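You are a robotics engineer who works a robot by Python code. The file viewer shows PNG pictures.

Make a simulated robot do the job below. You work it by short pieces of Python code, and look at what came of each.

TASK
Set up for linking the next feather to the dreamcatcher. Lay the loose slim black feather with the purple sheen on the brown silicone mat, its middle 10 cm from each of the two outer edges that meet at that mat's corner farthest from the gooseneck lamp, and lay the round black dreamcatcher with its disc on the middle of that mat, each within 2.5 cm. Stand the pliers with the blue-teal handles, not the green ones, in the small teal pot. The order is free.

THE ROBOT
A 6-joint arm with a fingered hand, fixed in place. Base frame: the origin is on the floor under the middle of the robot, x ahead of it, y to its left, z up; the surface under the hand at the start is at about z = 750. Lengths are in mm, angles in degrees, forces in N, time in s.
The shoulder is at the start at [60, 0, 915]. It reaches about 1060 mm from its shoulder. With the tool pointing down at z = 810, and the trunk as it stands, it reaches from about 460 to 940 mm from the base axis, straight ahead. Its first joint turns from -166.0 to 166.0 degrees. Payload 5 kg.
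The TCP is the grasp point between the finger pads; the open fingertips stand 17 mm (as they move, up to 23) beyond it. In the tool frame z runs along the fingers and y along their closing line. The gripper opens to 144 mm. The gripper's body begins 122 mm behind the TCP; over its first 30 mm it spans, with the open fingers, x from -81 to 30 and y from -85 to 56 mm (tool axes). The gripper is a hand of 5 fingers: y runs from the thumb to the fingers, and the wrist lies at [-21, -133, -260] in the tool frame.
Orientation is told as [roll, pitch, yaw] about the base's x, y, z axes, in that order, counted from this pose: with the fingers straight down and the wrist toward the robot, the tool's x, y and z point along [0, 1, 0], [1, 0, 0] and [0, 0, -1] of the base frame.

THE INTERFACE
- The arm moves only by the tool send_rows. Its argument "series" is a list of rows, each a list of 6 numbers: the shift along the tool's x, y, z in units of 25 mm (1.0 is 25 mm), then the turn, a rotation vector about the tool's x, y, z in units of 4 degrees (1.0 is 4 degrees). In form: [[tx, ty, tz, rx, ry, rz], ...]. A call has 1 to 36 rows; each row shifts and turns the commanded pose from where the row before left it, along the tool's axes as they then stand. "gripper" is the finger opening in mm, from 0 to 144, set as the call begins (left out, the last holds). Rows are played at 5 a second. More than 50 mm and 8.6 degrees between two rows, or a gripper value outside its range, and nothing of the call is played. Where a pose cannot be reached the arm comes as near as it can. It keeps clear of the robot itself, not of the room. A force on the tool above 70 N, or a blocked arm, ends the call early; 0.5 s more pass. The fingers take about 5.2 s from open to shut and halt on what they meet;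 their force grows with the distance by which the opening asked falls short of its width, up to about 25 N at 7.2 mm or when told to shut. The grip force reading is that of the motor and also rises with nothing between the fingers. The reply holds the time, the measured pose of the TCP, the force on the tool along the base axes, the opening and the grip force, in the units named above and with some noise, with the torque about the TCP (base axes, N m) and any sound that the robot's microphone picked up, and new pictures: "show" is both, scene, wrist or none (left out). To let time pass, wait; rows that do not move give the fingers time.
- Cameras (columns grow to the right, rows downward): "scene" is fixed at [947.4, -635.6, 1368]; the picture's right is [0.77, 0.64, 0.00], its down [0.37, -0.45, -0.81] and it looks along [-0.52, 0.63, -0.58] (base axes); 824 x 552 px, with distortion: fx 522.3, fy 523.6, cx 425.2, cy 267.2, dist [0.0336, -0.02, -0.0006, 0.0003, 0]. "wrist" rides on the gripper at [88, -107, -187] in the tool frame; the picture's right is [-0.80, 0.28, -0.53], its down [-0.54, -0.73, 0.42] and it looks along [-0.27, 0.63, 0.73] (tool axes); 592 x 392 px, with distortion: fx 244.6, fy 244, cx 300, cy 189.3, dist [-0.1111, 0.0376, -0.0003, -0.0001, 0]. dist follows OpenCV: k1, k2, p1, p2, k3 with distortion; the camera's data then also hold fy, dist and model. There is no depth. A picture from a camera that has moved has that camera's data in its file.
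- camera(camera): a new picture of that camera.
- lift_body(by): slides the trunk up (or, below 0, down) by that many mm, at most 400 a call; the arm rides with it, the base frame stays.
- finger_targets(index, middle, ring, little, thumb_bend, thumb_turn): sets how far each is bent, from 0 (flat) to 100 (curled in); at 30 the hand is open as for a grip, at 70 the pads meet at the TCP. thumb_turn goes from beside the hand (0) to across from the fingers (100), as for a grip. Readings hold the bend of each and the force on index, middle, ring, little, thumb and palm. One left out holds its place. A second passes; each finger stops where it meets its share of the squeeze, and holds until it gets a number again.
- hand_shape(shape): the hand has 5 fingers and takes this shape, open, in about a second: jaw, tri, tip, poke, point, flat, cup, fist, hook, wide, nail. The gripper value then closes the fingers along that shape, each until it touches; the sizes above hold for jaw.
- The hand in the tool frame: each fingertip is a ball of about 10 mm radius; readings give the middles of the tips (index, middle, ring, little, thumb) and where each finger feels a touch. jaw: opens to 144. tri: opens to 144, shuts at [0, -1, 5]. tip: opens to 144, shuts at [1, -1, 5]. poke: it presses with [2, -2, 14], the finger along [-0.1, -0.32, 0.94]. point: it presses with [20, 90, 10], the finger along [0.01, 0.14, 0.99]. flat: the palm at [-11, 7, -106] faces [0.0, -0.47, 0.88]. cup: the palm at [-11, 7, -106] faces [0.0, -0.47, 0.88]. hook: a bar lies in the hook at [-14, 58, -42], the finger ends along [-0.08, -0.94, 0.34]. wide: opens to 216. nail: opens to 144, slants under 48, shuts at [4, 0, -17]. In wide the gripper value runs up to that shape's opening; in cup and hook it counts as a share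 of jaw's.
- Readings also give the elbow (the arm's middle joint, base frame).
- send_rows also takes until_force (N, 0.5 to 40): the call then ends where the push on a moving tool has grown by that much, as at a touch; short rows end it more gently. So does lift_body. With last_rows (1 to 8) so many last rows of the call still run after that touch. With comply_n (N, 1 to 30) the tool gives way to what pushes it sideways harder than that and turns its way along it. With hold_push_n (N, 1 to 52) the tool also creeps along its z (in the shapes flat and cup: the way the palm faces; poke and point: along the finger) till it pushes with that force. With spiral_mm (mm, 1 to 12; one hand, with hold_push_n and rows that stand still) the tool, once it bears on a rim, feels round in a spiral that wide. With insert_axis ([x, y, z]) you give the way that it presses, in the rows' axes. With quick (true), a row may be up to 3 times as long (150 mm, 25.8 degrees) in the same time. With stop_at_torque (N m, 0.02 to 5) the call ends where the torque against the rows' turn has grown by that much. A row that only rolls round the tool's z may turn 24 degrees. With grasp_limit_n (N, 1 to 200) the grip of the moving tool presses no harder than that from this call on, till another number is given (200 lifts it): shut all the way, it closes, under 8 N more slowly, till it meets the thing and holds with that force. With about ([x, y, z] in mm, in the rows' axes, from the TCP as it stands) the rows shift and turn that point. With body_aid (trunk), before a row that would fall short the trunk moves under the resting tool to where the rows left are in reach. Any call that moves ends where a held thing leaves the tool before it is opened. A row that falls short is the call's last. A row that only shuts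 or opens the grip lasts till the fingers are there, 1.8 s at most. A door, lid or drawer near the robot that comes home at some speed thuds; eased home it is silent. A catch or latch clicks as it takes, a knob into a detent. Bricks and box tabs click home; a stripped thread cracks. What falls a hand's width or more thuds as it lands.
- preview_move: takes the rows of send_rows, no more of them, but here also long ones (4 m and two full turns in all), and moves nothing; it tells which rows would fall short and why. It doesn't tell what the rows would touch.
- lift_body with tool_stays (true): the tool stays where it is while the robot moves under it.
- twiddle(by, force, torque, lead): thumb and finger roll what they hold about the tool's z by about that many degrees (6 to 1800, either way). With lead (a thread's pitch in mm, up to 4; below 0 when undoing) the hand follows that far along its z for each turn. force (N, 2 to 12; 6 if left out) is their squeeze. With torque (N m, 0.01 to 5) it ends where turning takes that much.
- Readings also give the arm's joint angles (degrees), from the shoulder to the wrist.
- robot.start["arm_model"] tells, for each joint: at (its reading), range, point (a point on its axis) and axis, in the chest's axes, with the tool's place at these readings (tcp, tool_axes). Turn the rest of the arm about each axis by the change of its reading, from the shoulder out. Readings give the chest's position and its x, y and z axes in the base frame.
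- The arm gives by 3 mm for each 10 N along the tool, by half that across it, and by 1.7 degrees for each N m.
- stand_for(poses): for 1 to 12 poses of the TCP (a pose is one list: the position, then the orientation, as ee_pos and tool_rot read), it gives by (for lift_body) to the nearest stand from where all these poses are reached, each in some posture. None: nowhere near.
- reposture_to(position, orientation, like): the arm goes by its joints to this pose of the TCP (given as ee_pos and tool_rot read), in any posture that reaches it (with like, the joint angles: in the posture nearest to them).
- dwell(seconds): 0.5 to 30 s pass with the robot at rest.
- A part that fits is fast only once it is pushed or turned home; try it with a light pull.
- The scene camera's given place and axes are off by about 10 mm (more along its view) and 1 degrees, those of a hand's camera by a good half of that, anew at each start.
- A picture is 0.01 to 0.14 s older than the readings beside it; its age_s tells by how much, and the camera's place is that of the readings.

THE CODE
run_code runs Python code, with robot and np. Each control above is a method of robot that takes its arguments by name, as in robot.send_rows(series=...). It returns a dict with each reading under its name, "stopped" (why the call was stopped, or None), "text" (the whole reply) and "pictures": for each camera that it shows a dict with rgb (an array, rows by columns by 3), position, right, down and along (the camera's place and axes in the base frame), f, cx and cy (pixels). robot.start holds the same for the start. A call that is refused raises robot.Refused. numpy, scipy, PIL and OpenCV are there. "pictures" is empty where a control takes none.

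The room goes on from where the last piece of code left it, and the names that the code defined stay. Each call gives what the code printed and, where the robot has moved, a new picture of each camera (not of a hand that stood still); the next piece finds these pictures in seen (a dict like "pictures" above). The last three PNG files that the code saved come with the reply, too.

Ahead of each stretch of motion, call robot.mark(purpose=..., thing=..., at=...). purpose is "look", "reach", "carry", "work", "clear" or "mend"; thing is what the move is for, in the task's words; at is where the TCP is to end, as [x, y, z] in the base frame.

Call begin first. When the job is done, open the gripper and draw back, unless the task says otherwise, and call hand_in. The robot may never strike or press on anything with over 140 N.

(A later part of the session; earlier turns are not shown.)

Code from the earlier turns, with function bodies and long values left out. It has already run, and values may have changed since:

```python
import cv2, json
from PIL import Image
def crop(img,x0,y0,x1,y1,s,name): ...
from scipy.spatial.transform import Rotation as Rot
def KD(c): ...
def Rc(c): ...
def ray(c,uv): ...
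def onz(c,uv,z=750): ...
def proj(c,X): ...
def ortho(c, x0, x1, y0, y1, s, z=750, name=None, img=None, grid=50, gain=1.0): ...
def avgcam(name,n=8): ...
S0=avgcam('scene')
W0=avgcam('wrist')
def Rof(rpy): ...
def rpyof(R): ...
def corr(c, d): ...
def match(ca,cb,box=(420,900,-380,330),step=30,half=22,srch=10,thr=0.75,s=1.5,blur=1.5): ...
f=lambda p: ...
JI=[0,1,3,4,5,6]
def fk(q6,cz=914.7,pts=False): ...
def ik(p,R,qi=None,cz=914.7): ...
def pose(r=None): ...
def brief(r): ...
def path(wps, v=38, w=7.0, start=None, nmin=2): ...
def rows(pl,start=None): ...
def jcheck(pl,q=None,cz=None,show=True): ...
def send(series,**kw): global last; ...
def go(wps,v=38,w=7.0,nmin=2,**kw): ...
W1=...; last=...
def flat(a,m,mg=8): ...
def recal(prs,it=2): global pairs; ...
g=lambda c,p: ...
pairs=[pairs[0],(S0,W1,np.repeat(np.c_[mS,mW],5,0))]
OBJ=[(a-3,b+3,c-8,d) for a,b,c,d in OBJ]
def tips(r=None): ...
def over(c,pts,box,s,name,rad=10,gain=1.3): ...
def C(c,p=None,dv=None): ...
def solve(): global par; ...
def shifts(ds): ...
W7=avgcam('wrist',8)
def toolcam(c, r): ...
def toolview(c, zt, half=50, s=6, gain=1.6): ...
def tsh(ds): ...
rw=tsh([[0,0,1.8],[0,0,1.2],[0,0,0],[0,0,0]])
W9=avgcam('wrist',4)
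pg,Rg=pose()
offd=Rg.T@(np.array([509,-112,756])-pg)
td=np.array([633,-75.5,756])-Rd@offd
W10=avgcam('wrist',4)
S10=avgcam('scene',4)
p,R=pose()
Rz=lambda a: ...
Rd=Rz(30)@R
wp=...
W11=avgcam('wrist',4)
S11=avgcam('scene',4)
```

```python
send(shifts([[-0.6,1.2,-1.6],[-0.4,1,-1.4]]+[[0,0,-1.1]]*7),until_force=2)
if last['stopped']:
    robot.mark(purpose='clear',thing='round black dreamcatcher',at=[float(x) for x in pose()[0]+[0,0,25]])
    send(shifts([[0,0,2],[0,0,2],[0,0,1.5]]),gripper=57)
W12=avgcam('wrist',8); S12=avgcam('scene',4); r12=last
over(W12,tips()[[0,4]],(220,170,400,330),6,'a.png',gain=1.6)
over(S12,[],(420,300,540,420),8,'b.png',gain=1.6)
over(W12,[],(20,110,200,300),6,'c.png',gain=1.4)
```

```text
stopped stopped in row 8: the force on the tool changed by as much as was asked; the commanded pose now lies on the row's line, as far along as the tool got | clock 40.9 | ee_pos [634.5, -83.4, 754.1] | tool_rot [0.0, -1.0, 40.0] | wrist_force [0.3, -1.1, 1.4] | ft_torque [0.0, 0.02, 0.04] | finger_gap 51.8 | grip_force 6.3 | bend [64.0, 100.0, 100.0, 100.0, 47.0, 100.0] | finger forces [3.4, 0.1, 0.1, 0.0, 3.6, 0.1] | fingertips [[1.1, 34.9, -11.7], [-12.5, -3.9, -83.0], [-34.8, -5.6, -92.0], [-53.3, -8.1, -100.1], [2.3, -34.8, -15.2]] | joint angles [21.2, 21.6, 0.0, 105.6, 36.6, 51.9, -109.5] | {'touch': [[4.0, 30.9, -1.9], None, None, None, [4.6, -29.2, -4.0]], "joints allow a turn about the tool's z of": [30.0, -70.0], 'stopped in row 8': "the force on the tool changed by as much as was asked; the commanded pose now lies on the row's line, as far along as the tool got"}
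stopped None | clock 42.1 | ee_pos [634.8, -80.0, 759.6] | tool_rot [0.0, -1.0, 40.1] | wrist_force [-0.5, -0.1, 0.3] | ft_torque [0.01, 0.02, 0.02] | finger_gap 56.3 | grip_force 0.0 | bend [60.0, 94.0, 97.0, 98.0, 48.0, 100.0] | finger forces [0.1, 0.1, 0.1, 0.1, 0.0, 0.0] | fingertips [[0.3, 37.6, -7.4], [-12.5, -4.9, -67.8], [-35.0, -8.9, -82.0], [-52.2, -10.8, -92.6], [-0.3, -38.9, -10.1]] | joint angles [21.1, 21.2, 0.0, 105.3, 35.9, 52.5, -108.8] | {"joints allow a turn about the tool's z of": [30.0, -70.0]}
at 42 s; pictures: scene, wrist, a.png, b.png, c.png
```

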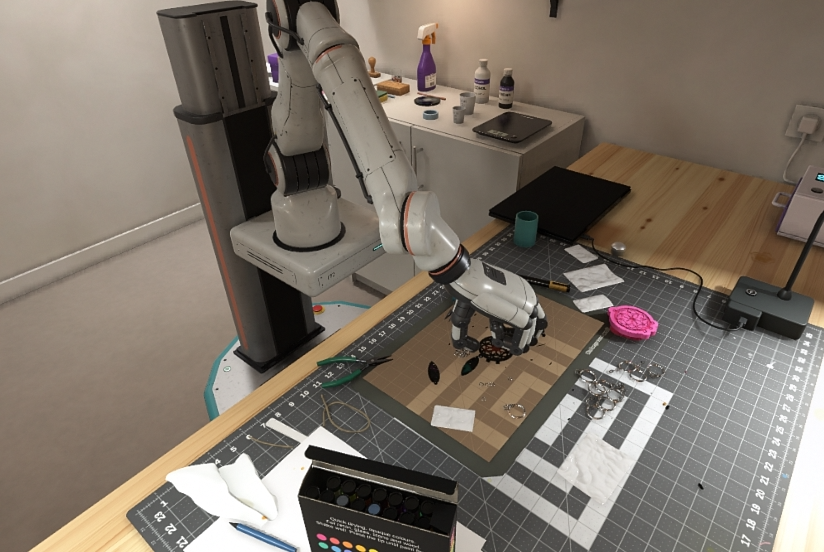

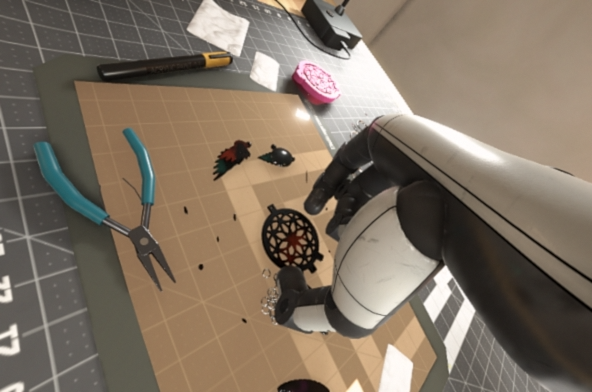

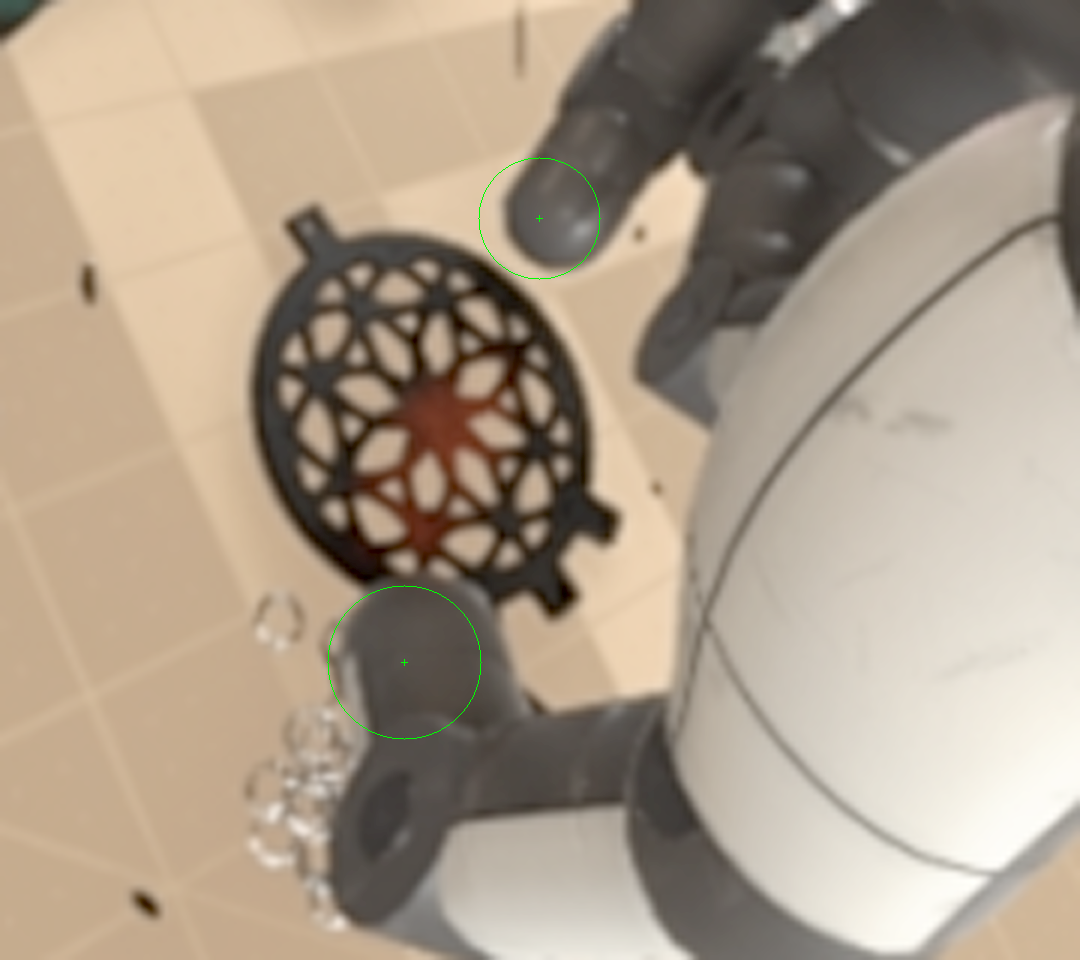

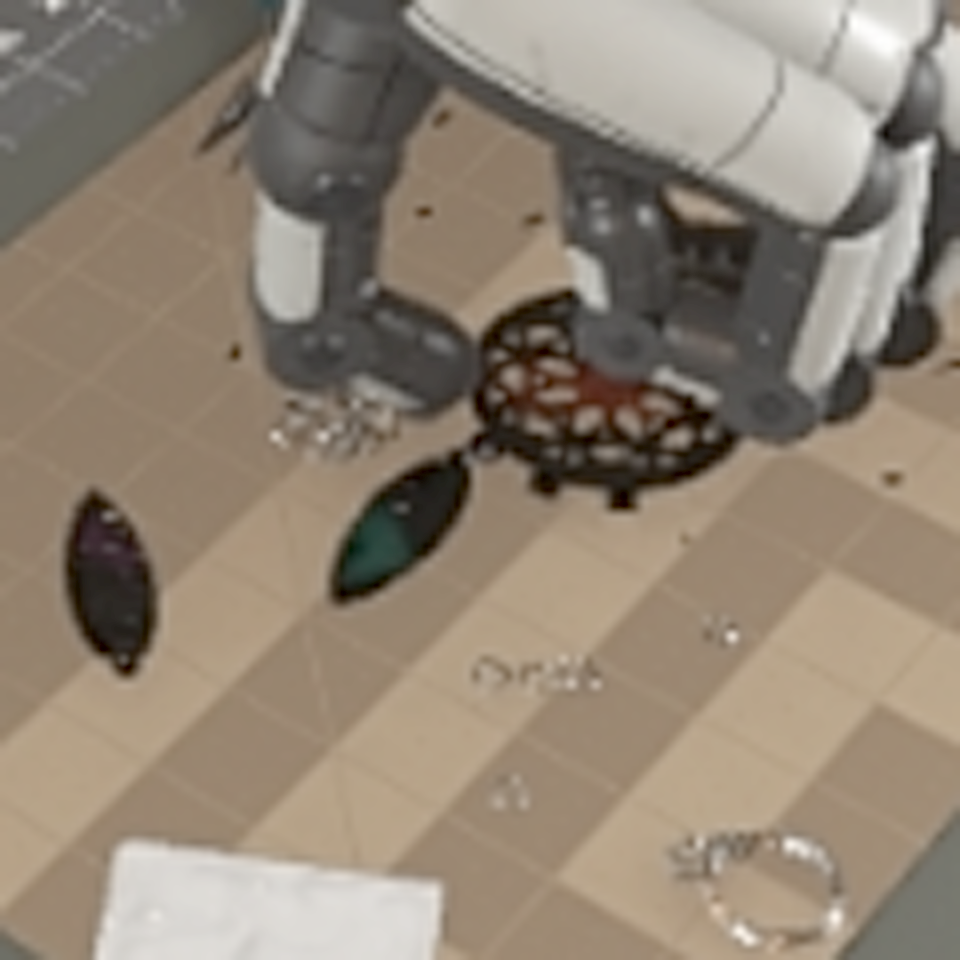

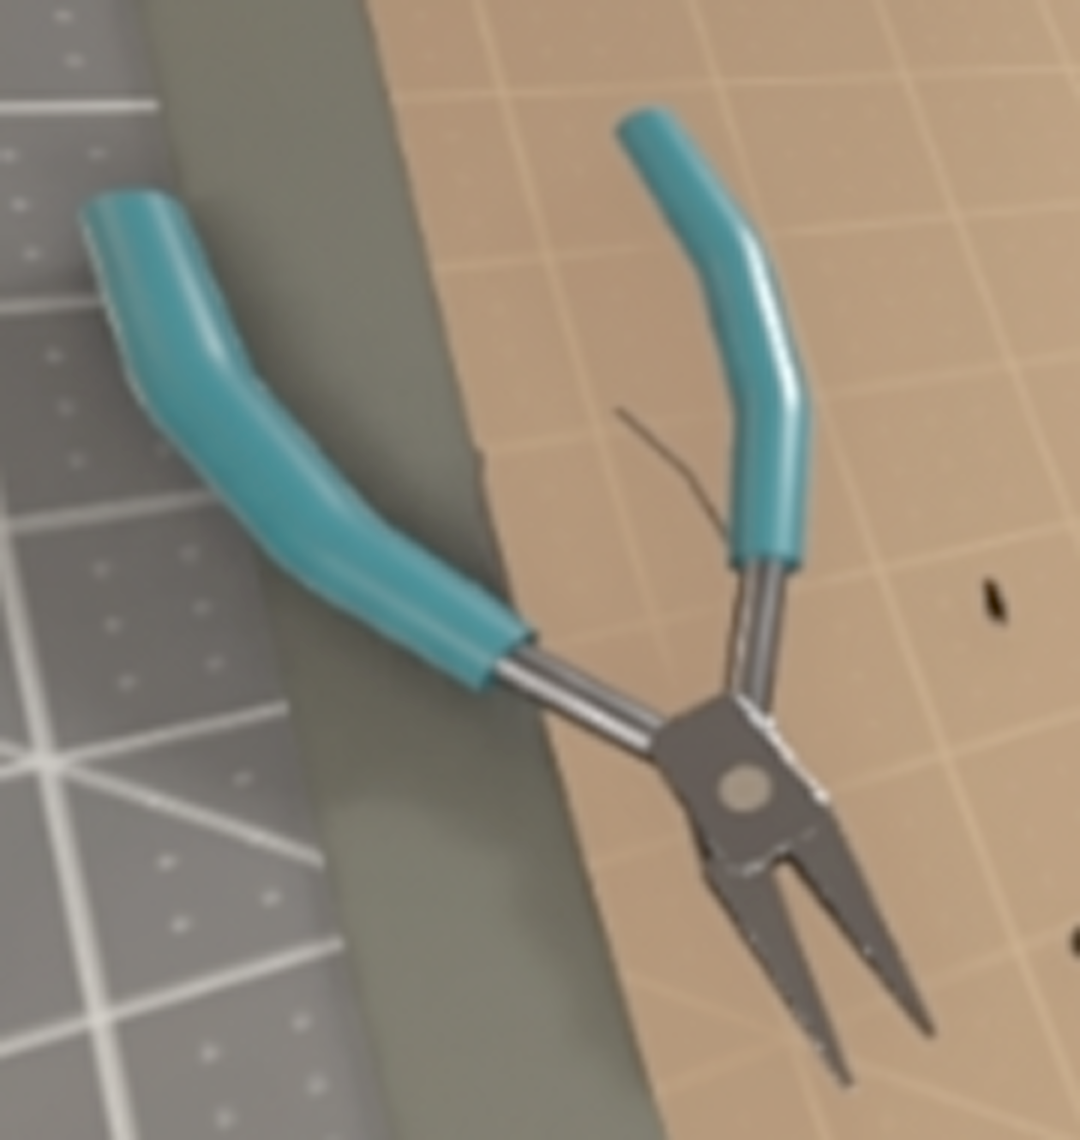

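```python
OBJ.append((595,670,-170,-35))
for a in(S0,W1,W7): pairs.append((a,W12,flat(a,match(a,W12,step=12,half=17,thr=0.72,srch=7),mg=4))); print(len(pairs[-1][2]))
solve()
bx=(465,555,-85,70,4)
Image.fromarray(np.hstack([ortho(C(c),*bx,758.5,gain=1.4,grid=10) for c in(W12,W7,W1,S0)])).save('a.png')
def cr(c,box,s,gain=1.5):
    x0,y0,x1,y1=box; im=cv2.resize(c['rgb'][y0:y1,x0:x1],None,fx=s,fy=s,interpolation=cv2.INTER_CUBIC); return (255*(im/255.)**(1/gain)).astype(np.uint8).copy()
PB=[(S0,(500,200,555,260)),(W0,(127,196,182,256)),(W1,(215,22,270,82))]
Image.fromarray(np.hstack([cr(c,b,9) for c,b in PB])).save('b.png')
```

```text
143
43
55
par [ -6.31   9.18 -18.28  -1.07  -0.13  -0.59   1.85   0.26   7.17  -0.05  -0.12  -0.34 754.13] med res 0.27
sd  [2.35 0.79 2.59 0.02 0.14 0.1  0.8  0.71 1.04 0.1  0.08 0.13 0.69]
[[ 0.44  1.16  0.89  0.03  0.07 -0.04]
 [ 0.39 -0.38  0.28 -0.04  0.04  0.08]
 [ 0.26  0.64 -0.45 -0.02 -0.02  0.11]
 [ 0.26  0.34  0.04  0.12 -0.07  0.07]
 [-0.2  -0.27  0.14 -0.01 -0.03 -0.15]
 [ 0.64 -0.72 -0.29 -0.1   0.1  -0.14]
 [-1.69 -0.74 -0.42  0.02 -0.11  0.01]]
at 42 s; pictures: a.png, b.png
```

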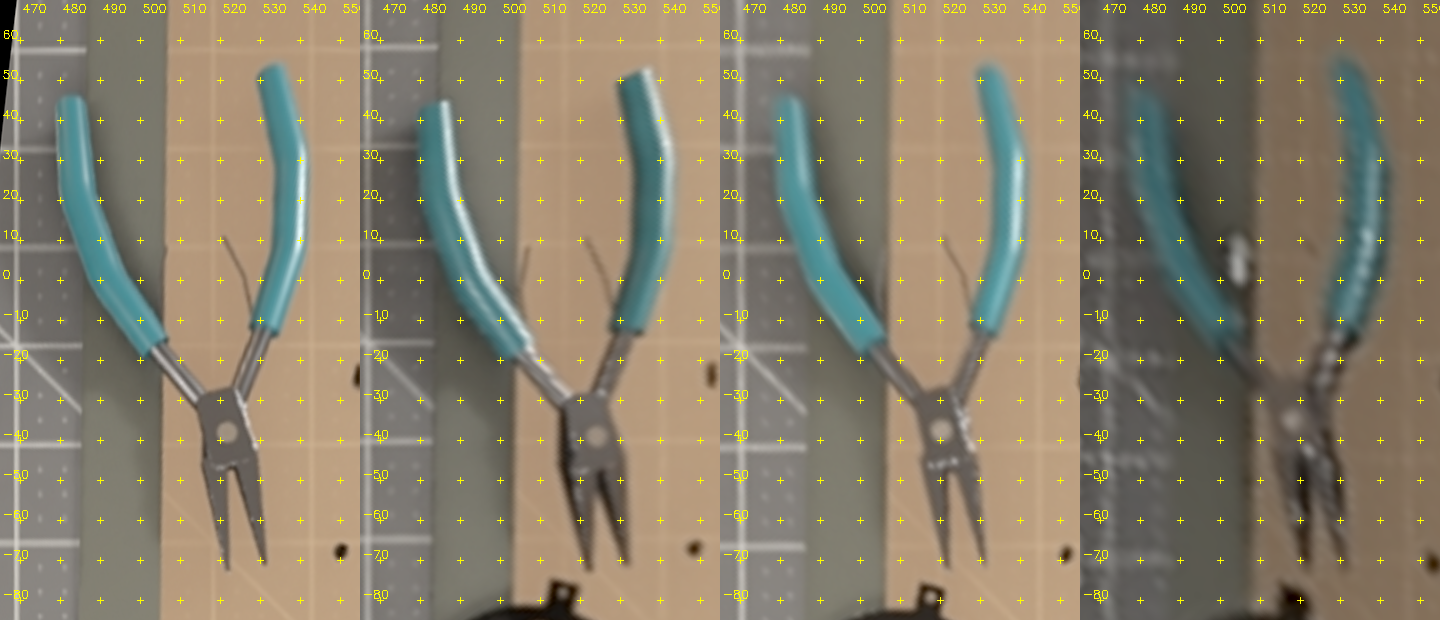

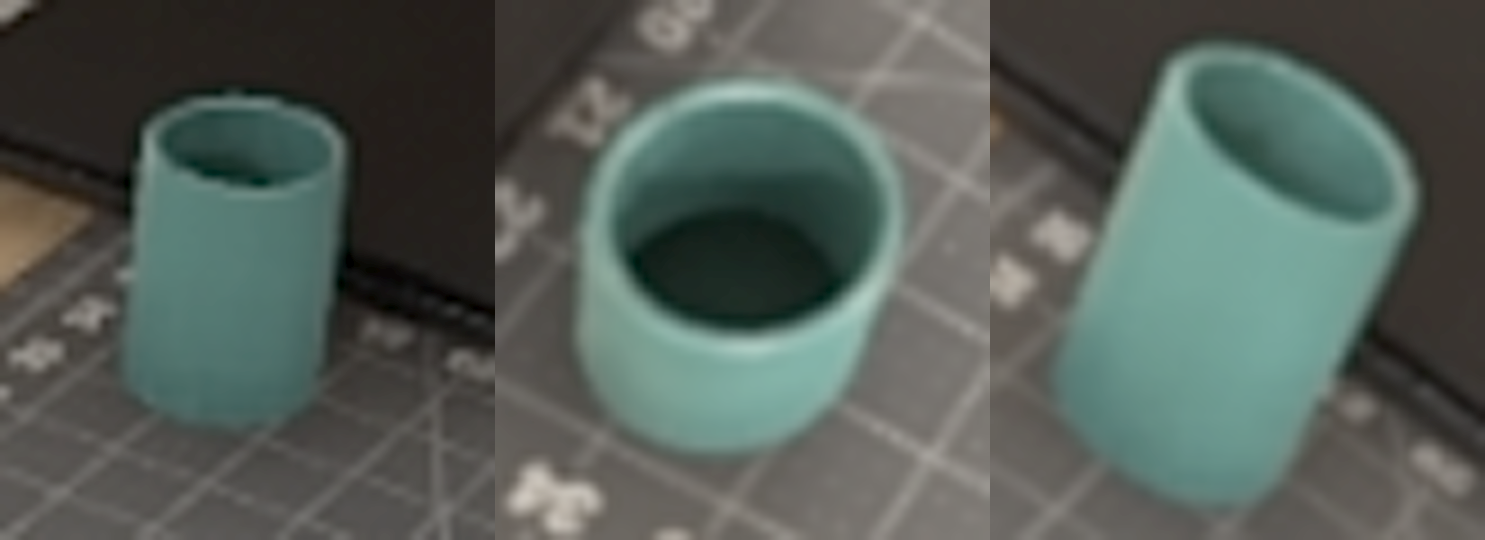

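```python
def tri(obs):
    A=np.zeros((3,3));b=np.zeros(3)
    for c,uv in obs:
        c=C(c); d=ray(c,[uv])[0]; M=np.eye(3)-np.outer(d,d); A+=M; b+=M@c['position']
    X=np.linalg.solve(A,b); return X,[ (proj(C(c),X)[0]-uv).round(1) for c,uv in obs]
u=lambda b,x,y,s=9:np.array([b[0]+x/s-.5,b[1]+y/s-.5])
rim,e=tri([(S0,u(PB[0][1],245,146)),(W0,u(PB[1][1],746-495,214)),(W1,u(PB[2][1],1293-990,139))]); print(rim,e)
ims=[]; a=np.linspace(0,2*np.pi,60)
def circ(c,r): return np.c_[c[0]+r*np.cos(a),c[1]+r*np.sin(a),np.full(len(a),c[2])]
for c,b in PB:
    im=cr(c,b,9)
    for cc,r in((rim,24.5),(rim,21),(np.r_[rim[:2],753],24.5)):
        q=((proj(C(c),circ(cc,r))-b[:2]+.5)*9).astype(np.int32); cv2.polylines(im,[q],True,(255,0,0),1)
    ims.append(im)
Image.fromarray(np.hstack(ims)).save('b.png')
qn=np.array(last['joint angles'])[JI]
for cz in(915,815,715,1015):
  print('cz',cz)
  for t in(0,20,30,40):
    p=np.array([510,32,760.]);R=Rof([-t,0,9])
    print(' grasp',t,[(q.round(0),round(e)) for q,e in (ik(p,R,np.array([-10,0,135,-60,35,40.]),cz),)])
  for t in(50,60,70):
    for yw in(-10,0,15,30):
      print('  put',t,yw,[(q.round(0),round(e)) for q,e in (ik(np.array([rim[0],rim[1],z]),Rof([t,0,yw]),np.array([0,0,135,80,50,-80.]),cz) for z in(865,945))])
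```

```text
[495.10013215 257.11445856 818.73184528] [array([ 0. , -0.1]), array([-0. ,  0.2]), array([0.1, 0.1])]
cz 915
 grasp 0 [(array([  2.,  -7., 140.,  28.,  14., -44.]), 0)]
 grasp 20 [(array([-14.,  -7., 141., -74.,  24.,  52.]), 0)]
 grasp 30 [(array([-22.,  -4., 141., -88.,  37.,  59.]), 0)]
 grasp 40 [(array([-28.,   1., 140., -97.,  51.,  60.]), 0)]
  put 50 -10 [(array([-15., -14., 147., 112.,  23., -73.]), 3), (array([-15., -23., 142.,  71.,  21., -29.]), 0)]
  put 50 0 [(array([ -8.,  -9., 143.,  91.,  37., -70.]), 0), (array([ -8., -18., 137.,  68.,  37., -44.]), 0)]
  put 50 15 [(array([ -3.,  -0., 134.,  71.,  55., -74.]), 0), (array([ -3.,  -8., 129.,  59.,  57., -58.]), 0)]
  put 50 30 [(array([ -1.,   9., 123.,  55.,  70., -79.]), 0), (array([ -1.,   2., 118.,  47.,  74., -68.]), 0)]
  put 60 -10 [(array([ -9.,  -8., 147., 113.,  40., -82.]), 18), (array([-10., -21., 146.,  98.,  32., -58.]), 0)]
  put 60 0 [(array([ -4.,  -4., 145.,  98.,  51., -83.]), 0), (array([ -4., -15., 141.,  83.,  47., -60.]), 0)]
  put 60 15 [(array([  1.,   5., 134.,  75.,  66., -82.]), 0), (array([  1.,  -4., 131.,  66.,  66., -67.]), 0)]
  put 60 30 [(array([  2.,  15., 122.,  57.,  79., -84.]), 0), (array([  2.,   7., 119.,  51.,  82., -74.]), 0)]
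  put 70 -10 [(array([ -5.,   1., 147., 112.,  59., -92.]), 28), (array([ -6., -15., 147., 105.,  46., -71.]), 14)]
  put 70 0 [(array([ -1.,   3., 146.,  99.,  67., -92.]), 0), (array([ -1., -10., 144.,  91.,  59., -73.]), 0)]
  put 70 15 [(array([  3.,  12., 134.,  76.,  77., -89.]), 0), (array([  3.,   1., 132.,  71.,  76., -75.]), 0)]
  put 70 30 [(array([  4.,  21., 121.,  58.,  89., -89.]), 0), (array([  4.,  12., 119.,  54.,  90., -78.]), 0)]
cz 815
 grasp 0 [(array([  2., -17., 133.,   6.,  33., -29.]), 0)]
 grasp 20 [(array([-14., -17., 134., -48.,  36.,  18.]), 0)]
 grasp 30 [(array([-22., -15., 135., -68.,  45.,  30.]), 0)]
 grasp 40 [(array([-28., -11., 135., -82.,  56.,  36.]), 0)]
  put 50 -10 [(array([-15., -25., 140.,  61.,  22., -19.]), 0), (array([-15., -28., 131.,  35.,  31.,   5.]), 0)]
  put 50 0 [(array([ -8., -19., 136.,  63.,  38., -38.]), 0), (array([ -8., -23., 127.,  46.,  44., -20.]), 0)]
  put 50 15 [(array([ -3., -10., 127.,  56.,  59., -54.]), 0), (array([ -3., -13., 119.,  45.,  64., -42.]), 0)]
  put 50 30 [(array([ -1.,   1., 117.,  46.,  76., -66.]), 0), (array([ -1.,  -3., 109.,  39.,  82., -57.]), 0)]
  put 60 -10 [(array([-10., -23., 145.,  92.,  31., -50.]), 0), (array([-10., -29., 137.,  65.,  32., -20.]), 0)]
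  put 60 0 [(array([ -4., -17., 139.,  79.,  47., -55.]), 0), (array([ -4., -22., 132.,  63.,  49., -36.]), 0)]
  put 60 15 [(array([  1.,  -6., 129.,  64.,  67., -63.]), 0), (array([  1., -11., 122.,  55.,  70., -50.]), 0)]
  put 60 30 [(array([  2.,   5., 117.,  50.,  83., -71.]), 0), (array([  2.,   0., 111.,  45.,  88., -61.]), 0)]
  put 70 -10 [(array([ -7., -19., 147., 104.,  44., -66.]), 8), (array([ -7., -27., 142.,  88.,  39., -43.]), 0)]
  put 70 0 [(array([ -1., -12., 143.,  89.,  58., -68.]), 0), (array([ -1., -20., 136.,  77.,  56., -49.]), 0)]
  put 70 15 [(array([  3.,  -1., 131.,  69.,  76., -71.]), 0), (array([  3.,  -8., 126.,  63.,  76., -58.]), 0)]
  put 70 30 [(array([  4.,  10., 118.,  53.,  91., -76.]), 0), (array([  4.,   4., 113.,  50.,  94., -66.]), 0)]
cz 715
 grasp 0 [(array([  2., -21., 122.,  -4.,  50., -29.]), 0)]
 grasp 20 [(array([-14., -21., 123., -42.,  51.,  -0.]), 0)]
 grasp 30 [(array([-22., -20., 124., -59.,  57.,   9.]), 0)]
 grasp 40 [(array([-28., -17., 125., -74.,  65.,  15.]), 0)]
  put 50 -10 [(array([-15., -29., 128.,  30.,  33.,   8.]), 0), (array([-15., -28., 117.,  18.,  44.,  17.]), 0)]
  put 50 0 [(array([ -8., -24., 125.,  42.,  46., -17.]), 0), (array([ -8., -24., 113.,  31.,  55.,  -7.]), 0)]
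  put 50 15 [(array([ -3., -14., 117.,  43.,  66., -39.]), 0), (array([ -3., -14., 106.,  35.,  73., -31.]), 0)]
  put 50 30 [(array([ -1.,  -4., 107.,  37.,  83., -55.]), 0), (array([ -1.,  -4.,  96.,  32.,  91., -47.]), 0)]
  put 60 -10 [(array([-10., -30., 134.,  59.,  33., -15.]), 0), (array([-10., -30., 124.,  41.,  40.,   2.]), 0)]
  put 60 0 [(array([ -4., -23., 130.,  60.,  50., -31.]), 0), (array([ -4., -24., 119.,  48.,  55., -18.]), 0)]
  put 60 15 [(array([  1., -12., 120.,  53.,  71., -47.]), 0), (array([  1., -14., 111.,  46.,  76., -37.]), 0)]
  put 60 30 [(array([  2.,  -1., 109.,  44.,  89., -59.]), 0), (array([  2.,  -2., 100.,  39.,  94., -51.]), 0)]
  put 70 -10 [(array([ -7., -29., 140.,  83.,  38., -36.]), 0), (array([ -7., -31., 130.,  64.,  40., -15.]), 0)]
  put 70 0 [(array([ -1., -21., 134.,  74.,  56., -44.]), 0), (array([ -1., -24., 125.,  63.,  57., -29.]), 0)]
  put 70 15 [(array([  3.,  -9., 124.,  62.,  77., -54.]), 0), (array([  3., -12., 115.,  56.,  79., -43.]), 0)]
  put 70 30 [(array([  4.,   3., 112.,  49.,  95., -63.]), 0), (array([  4.,  -0., 103.,  46.,  98., -54.]), 0)]
cz 1015
 grasp 0 [(array([  2.,   8., 143., -38., -11.,  35.]), 0)]
 grasp 20 [(array([ -14.,    9.,  144., -123.,   25.,  104.]), 0)]
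 grasp 30 [(array([ -22.,   13.,  142., -117.,   39.,   92.]), 0)]
 grasp 40 [(array([ -28.,   18.,  140., -115.,   52.,   85.]), 0)]
  put 50 -10 [(array([ -14.,    5.,  147.,  132.,   38., -106.]), 18), (array([-14., -11., 147., 117.,  26., -80.]), 8)]
  put 50 0 [(array([  -8.,    7.,  146.,  113.,   46., -103.]), 0), (array([ -8.,  -7., 144.,  97.,  38., -77.]), 0)]
  put 50 15 [(array([ -3.,  13., 136.,  86.,  56., -96.]), 0), (array([ -3.,   2., 135.,  74.,  54., -78.]), 0)]
  put 50 30 [(array([ -1.,  21., 125.,  65.,  66., -94.]), 0), (array([ -1.,  11., 124.,  57.,  69., -82.]), 0)]
  put 60 -10 [(array([  -8.,   13.,  147.,  124.,   58., -110.]), 23), (array([ -9.,  -4., 147., 115.,  43., -88.]), 22)]
  put 60 0 [(array([  -4.,   14.,  146.,  109.,   62., -108.]), 0), (array([ -4.,  -1., 146., 101.,  53., -88.]), 0)]
  put 60 15 [(array([   1.,   20.,  135.,   84.,   68., -102.]), 0), (array([  1.,   8., 135.,  77.,  66., -86.]), 0)]
  put 60 30 [(array([  2.,  27., 122.,  64.,  77., -98.]), 0), (array([  2.,  17., 122.,  58.,  79., -87.]), 0)]
  put 70 -10 [(array([  -5.,   23.,  147.,  117.,   79., -118.]), 19), (array([ -5.,   6., 147., 113.,  63., -97.]), 28)]
  put 70 0 [(array([  -1.,   23.,  144.,  104.,   78., -114.]), 0), (array([ -1.,   7., 146., 101.,  69., -97.]), 0)]
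  put 70 15 [(array([   3.,   28.,  133.,   81.,   81., -106.]), 0), (array([  3.,  15., 134.,  77.,  78., -93.]), 0)]
  put 70 30 [(array([   4.,   34.,  120.,   62.,   87., -101.]), 0), (array([  4.,  23., 121.,  59.,  88., -91.]), 0)]
at 42 s; pictures: b.png
```

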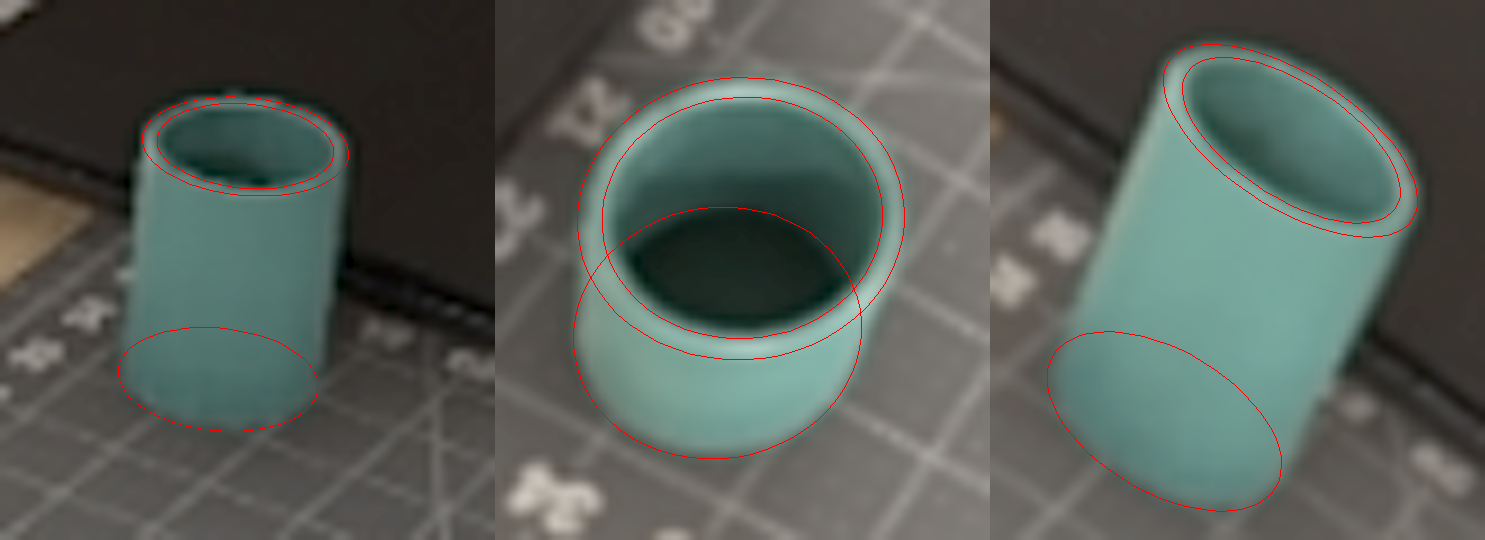

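```python
nose=np.array([526.5,-72,758.5]); ax=np.array([-np.sin(np.radians(9)),np.cos(np.radians(9)),0])
gp=nose+102*ax; print(gp)
Rp=Rof([-2,0,9]); ok=True
qg,e=ik(np.r_[gp[:2],775],Rp,np.array([2,-7,140,28,14,-44.])); print(qg.round(0),e)
for yw in(10,20,30):
    Rq=Rof([76,0,yw])
    pl=path([(np.r_[gp[:2],830],Rp),([505,130,935],Rof([45,0,(9+yw)/2])),([495,270,945],Rq),([495,255,862],Rq)],start=(np.r_[gp[:2],775],Rp),v=30,w=6)
    Q,e=jcheck(pl,q=qg); print(fk(Q[-1],pts=True)[2].round(0).tolist(), robot.stand_for(poses=[[495,255,862,76,0,yw],[495,270,945,76,0,yw]])['text'])
p,R=pose()
if e<1:
    robot.mark(purpose='clear',thing='round black dreamcatcher',at=[600,-52,818])
    go([(p+[0,0,25],R),([600,-52,818],Rof([0,0,32]))],v=22)
    robot.mark(purpose='reach',thing='pliers with the blue-teal handles',at=[float(gp[0]),float(gp[1]),775])
    last=robot.hand_shape(shape='tri'); brief(last)
    go([([525,16,815],Rof([-1,0,13])),(np.r_[gp[:2],797],Rp)],v=15,gripper=78)
    W13=avgcam('wrist',8); S13=avgcam('scene',8); r13=last; print(tips())
    over(W13,tips()[[0,1,4]],(200,160,400,340),5,'a.png',gain=1.5)
    over(S13,tips()[[0,1,4]],(410,230,530,350),8,'b.png',gain=1.5)
    Image.fromarray(toolview(W13,last['ee_pos'][2]-758.5,half=60)).save('c.png')
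```

```text
[510.54368457  28.74421074 758.5       ]
[  1.  -9. 139.  14.  16. -31.] 4.2116264788626703e-13
n 20 maxerr 0.0 maxstep [4. 4. 3. 7. 7. 8.] min [  1. -17. 127.   4.  16. -95.] max [ 14.  14. 139.  83.  82. -27.] end [  4.  14. 138.  83.  82. -95.]
[[61.0, 1.0, 743.0], [61.0, 1.0, 915.0], [183.0, -7.0, 1249.0], [278.0, -14.0, 1151.0], [409.0, -22.0, 905.0], [441.0, 39.0, 891.0]] by: 0.0
n 20 maxerr 0.0 maxstep [3. 4. 3. 7. 7. 9.] min [  1. -17. 125.   4.  16. -93.] max [ 15.  19. 139.  70.  88. -27.] end [  5.  19. 130.  70.  88. -93.]
[[61.0, 1.0, 743.0], [61.0, 1.0, 915.0], [214.0, -12.0, 1236.0], [315.0, -21.0, 1144.0], [458.0, -33.0, 905.0], [479.0, 33.0, 891.0]] by: 0.0
n 21 maxerr 0.0 maxstep [3. 3. 3. 7. 7. 9.] min [  1. -16. 120.   4.  16. -92.] max [ 15.  25. 139.  58.  94. -27.] end [  5.  25. 121.  58.  94. -92.]
[[61.0, 1.0, 743.0], [61.0, 1.0, 915.0], [244.0, -14.0, 1220.0], [350.0, -22.0, 1134.0], [508.0, -35.0, 905.0], [518.0, 33.0, 891.0]] by: 0.0
stopped None | clock 43.8 | ee_pos [600.2, -52.6, 819.0] | tool_rot [-0.3, 0.2, 32.1] | wrist_force [-0.2, 0.2, -0.2] | ft_torque [-0.02, 0.0, -0.01] | finger_gap 56.7 | grip_force 0.1 | bend [60.0, 93.0, 95.0, 96.0, 48.0, 100.0] | finger forces [0.0, 0.0, 0.0, 0.1, 0.0, 0.1] | fingertips [[0.3, 37.6, -7.4], [-12.7, -6.0, -66.5], [-35.2, -10.6, -79.0], [-50.8, -12.4, -87.1], [0.0, -39.7, -10.2]] | joint angles [17.8, 8.2, 0.0, 113.1, 30.8, 48.3, -91.7] | {"joints allow a turn about the tool's z of": [20.0, -80.0]}
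stopped None | clock 44.7 | ee_pos [600.4, -52.6, 818.6] | tool_rot [-0.3, 0.2, 32.3] | wrist_force [0.0, -0.1, 1.5] | ft_torque [0.0, 0.02, 0.0] | finger_gap 133.3 | grip_force 0.1 | bend [31.0, 35.0, 95.0, 96.0, 26.0, 97.0] | finger forces [0.0, 0.0, 0.0, 0.0, 0.0, 0.1] | fingertips [[10.9, 80.4, 4.7], [-12.7, 72.6, 5.9], [-35.2, -10.6, -79.0], [-50.8, -12.4, -87.1], [0.1, -80.8, 3.0]] | joint angles [17.8, 8.3, 0.0, 113.0, 30.7, 48.5, -91.8] | {}
stopped None | clock 47.4 | ee_pos [507.8, 29.3, 796.5] | tool_rot [-1.8, -0.2, 8.7] | wrist_force [0.4, 0.0, 1.0] | ft_torque [0.05, 0.01, 0.02] | finger_gap 77.9 | grip_force 0.1 | bend [48.0, 48.0, 95.0, 96.0, 49.0, 100.0] | finger forces [0.0, 0.0, 0.1, 0.0, 0.0, 0.0] | fingertips [[12.3, 49.5, 6.1], [-12.6, 48.8, 6.4], [-35.2, -10.6, -79.0], [-52.1, -12.3, -87.6], [-0.3, -50.1, 5.2]] | joint angles [0.9, -11.9, 0.0, 138.4, 10.1, 19.8, -28.1] | {"joints allow a turn about the tool's z of": [0.0, 0.0]}
[[554.92191237  48.75386252 790.18948439]
 [557.99426808  24.03705864 790.66931393]
 [501.99216702  -4.6705475  876.52918829]
 [502.79443244 -21.36278732 885.64979683]
 [458.36472134  21.26675992 791.13713909]]
at 47 s; pictures: scene, wrist, a.png, b.png, c.png
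```

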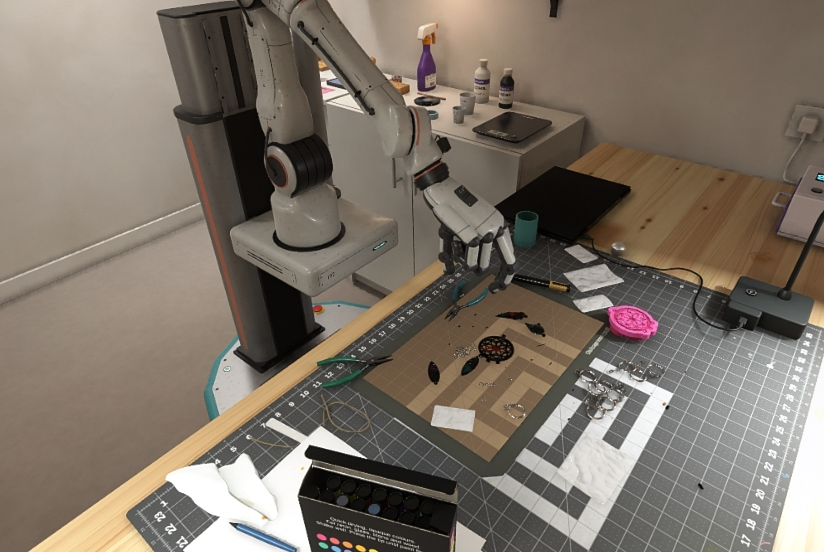

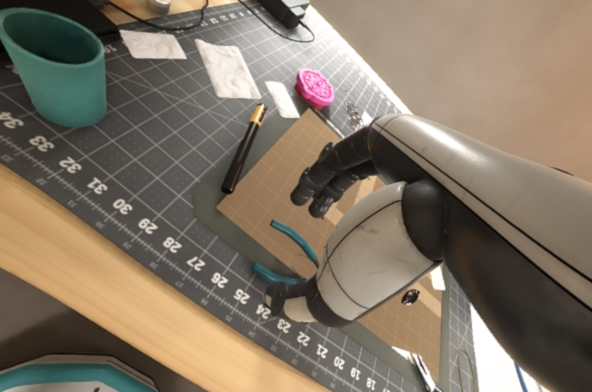

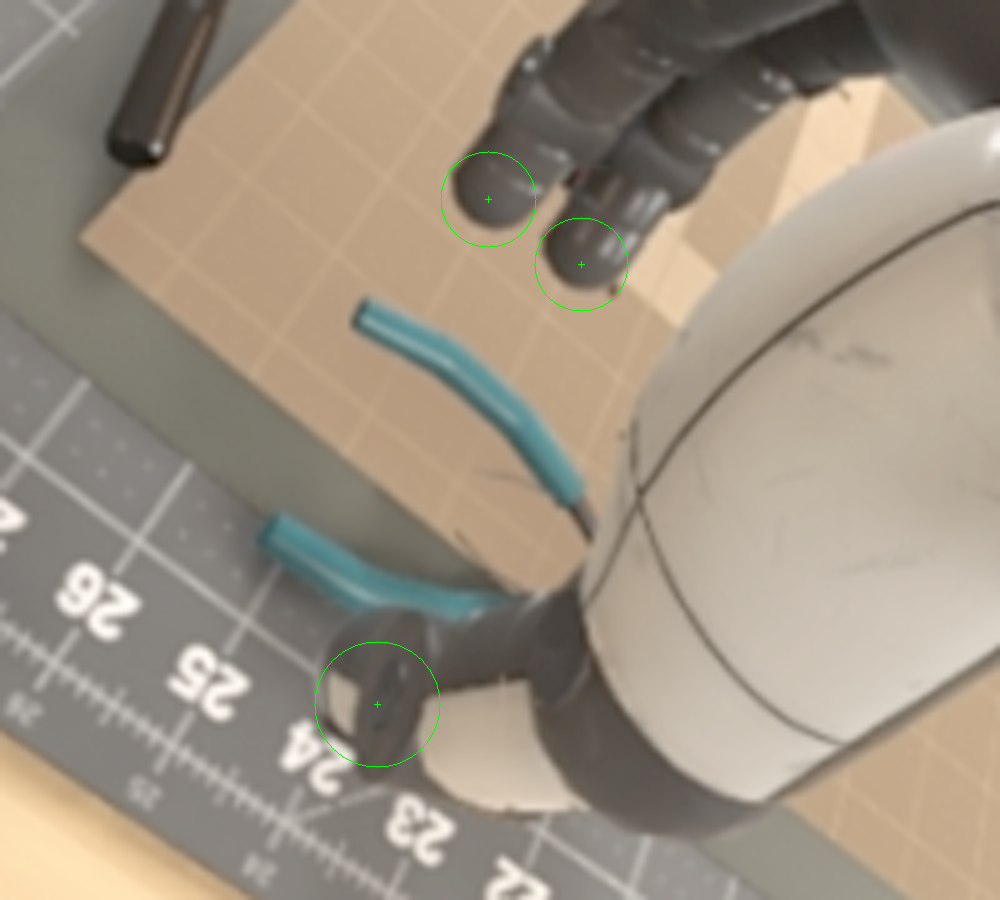

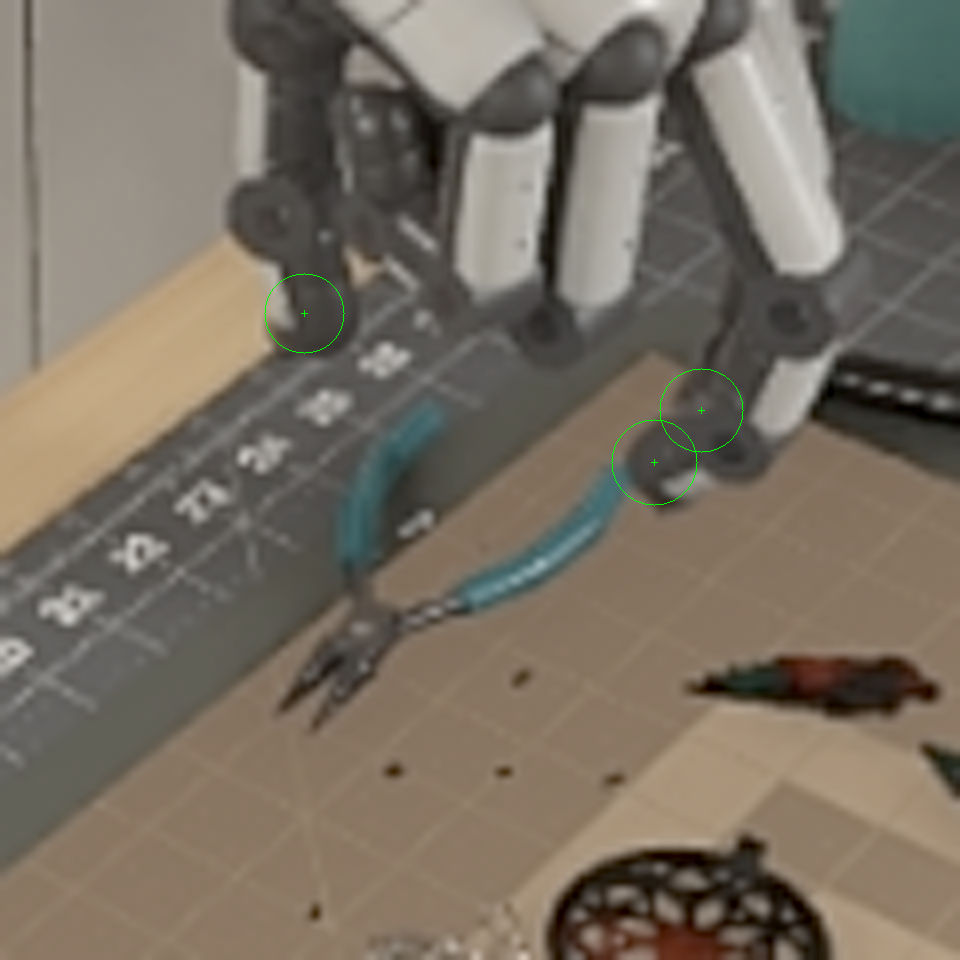

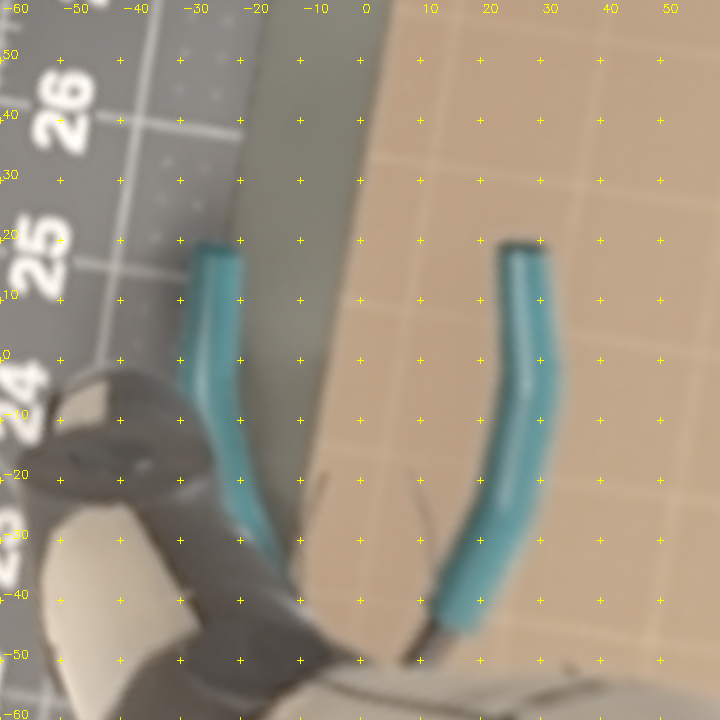

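```python
p,R=pose(); R2=Rof([-0.5,0,8.9]); d=R@np.array([-3.2,0.7,0])+np.array([0,-0.8,0]); d[2]=0
pl=[]
for f_,z in((.3,4),(.65,9),(1,14),(1,18.5),(1,22)): pl.append((p+d*f_-[0,0,z],Rot.from_rotvec(f_*Rot.from_matrix(R2@R.T).as_rotvec()).as_matrix()@R))
for i in range(8): pl.append((pl[-1][0]-[0,0,1.5],R2))
print(robot.preview_move(series=rows(pl))['text'])
send(rows(pl),until_force=3,gripper=69)
W14=avgcam('wrist',4); S14=avgcam('scene',4); print(tips())
over(W14,tips()[[0,1,4]],(200,160,400,340),5,'a.png',gain=1.5)
over(S14,tips()[[0,1,4]],(410,230,530,350),8,'b.png',gain=1.5)
Image.fromarray(toolview(W14,last['ee_pos'][2]-758.5,half=60)).save('c.png')
```

```text
every row is in reach
fingertips at the last pose, as now bent (base frame): [[557.0, 43.0, 756.0], [561.0, 20.0, 757.0], [507.0, -12.0, 842.0], [507.0, -29.0, 851.0], [462.0, 16.0, 758.0]]
stopped stopped in row 9: the force on the tool changed by as much as was asked; the commanded pose now lies on the row's line, as far along as the tool got | clock 49.8 | ee_pos [511.6, 24.1, 770.8] | tool_rot [-0.2, 0.1, 9.1] | wrist_force [-0.1, -0.9, 1.2] | ft_torque [0.03, -0.1, 0.0] | finger_gap 68.5 | grip_force 0.0 | bend [51.0, 51.0, 95.0, 96.0, 51.0, 100.0] | finger forces [1.4, 0.0, 0.1, 0.0, 0.0, 0.1] | fingertips [[13.1, 44.9, 5.7], [-12.5, 45.1, 5.6], [-35.2, -10.6, -79.0], [-51.0, -12.4, -87.7], [-0.1, -44.8, 4.2]] | joint angles [2.9, -8.4, 0.0, 139.2, 24.3, 16.9, -41.8] | {'touch': [[19.0, 46.4, 17.4], None, None, None, None], "joints allow a turn about the tool's z of": [0.0, 0.0], 'stopped in row 9': "the force on the tool changed by as much as was asked; the commanded pose now lies on the row's line, as far along as the tool got"}
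[[553.85619926  44.11509615 764.9759507 ]
 [558.1027747   18.86948521 765.16496141]
 [506.79330221 -12.03909576 849.94076961]
 [507.52512745 -27.89241977 858.69899715]
 [467.37482579  16.90015313 766.67857176]]
at 50 s; pictures: scene, wrist, a.png, b.png, c.png
```

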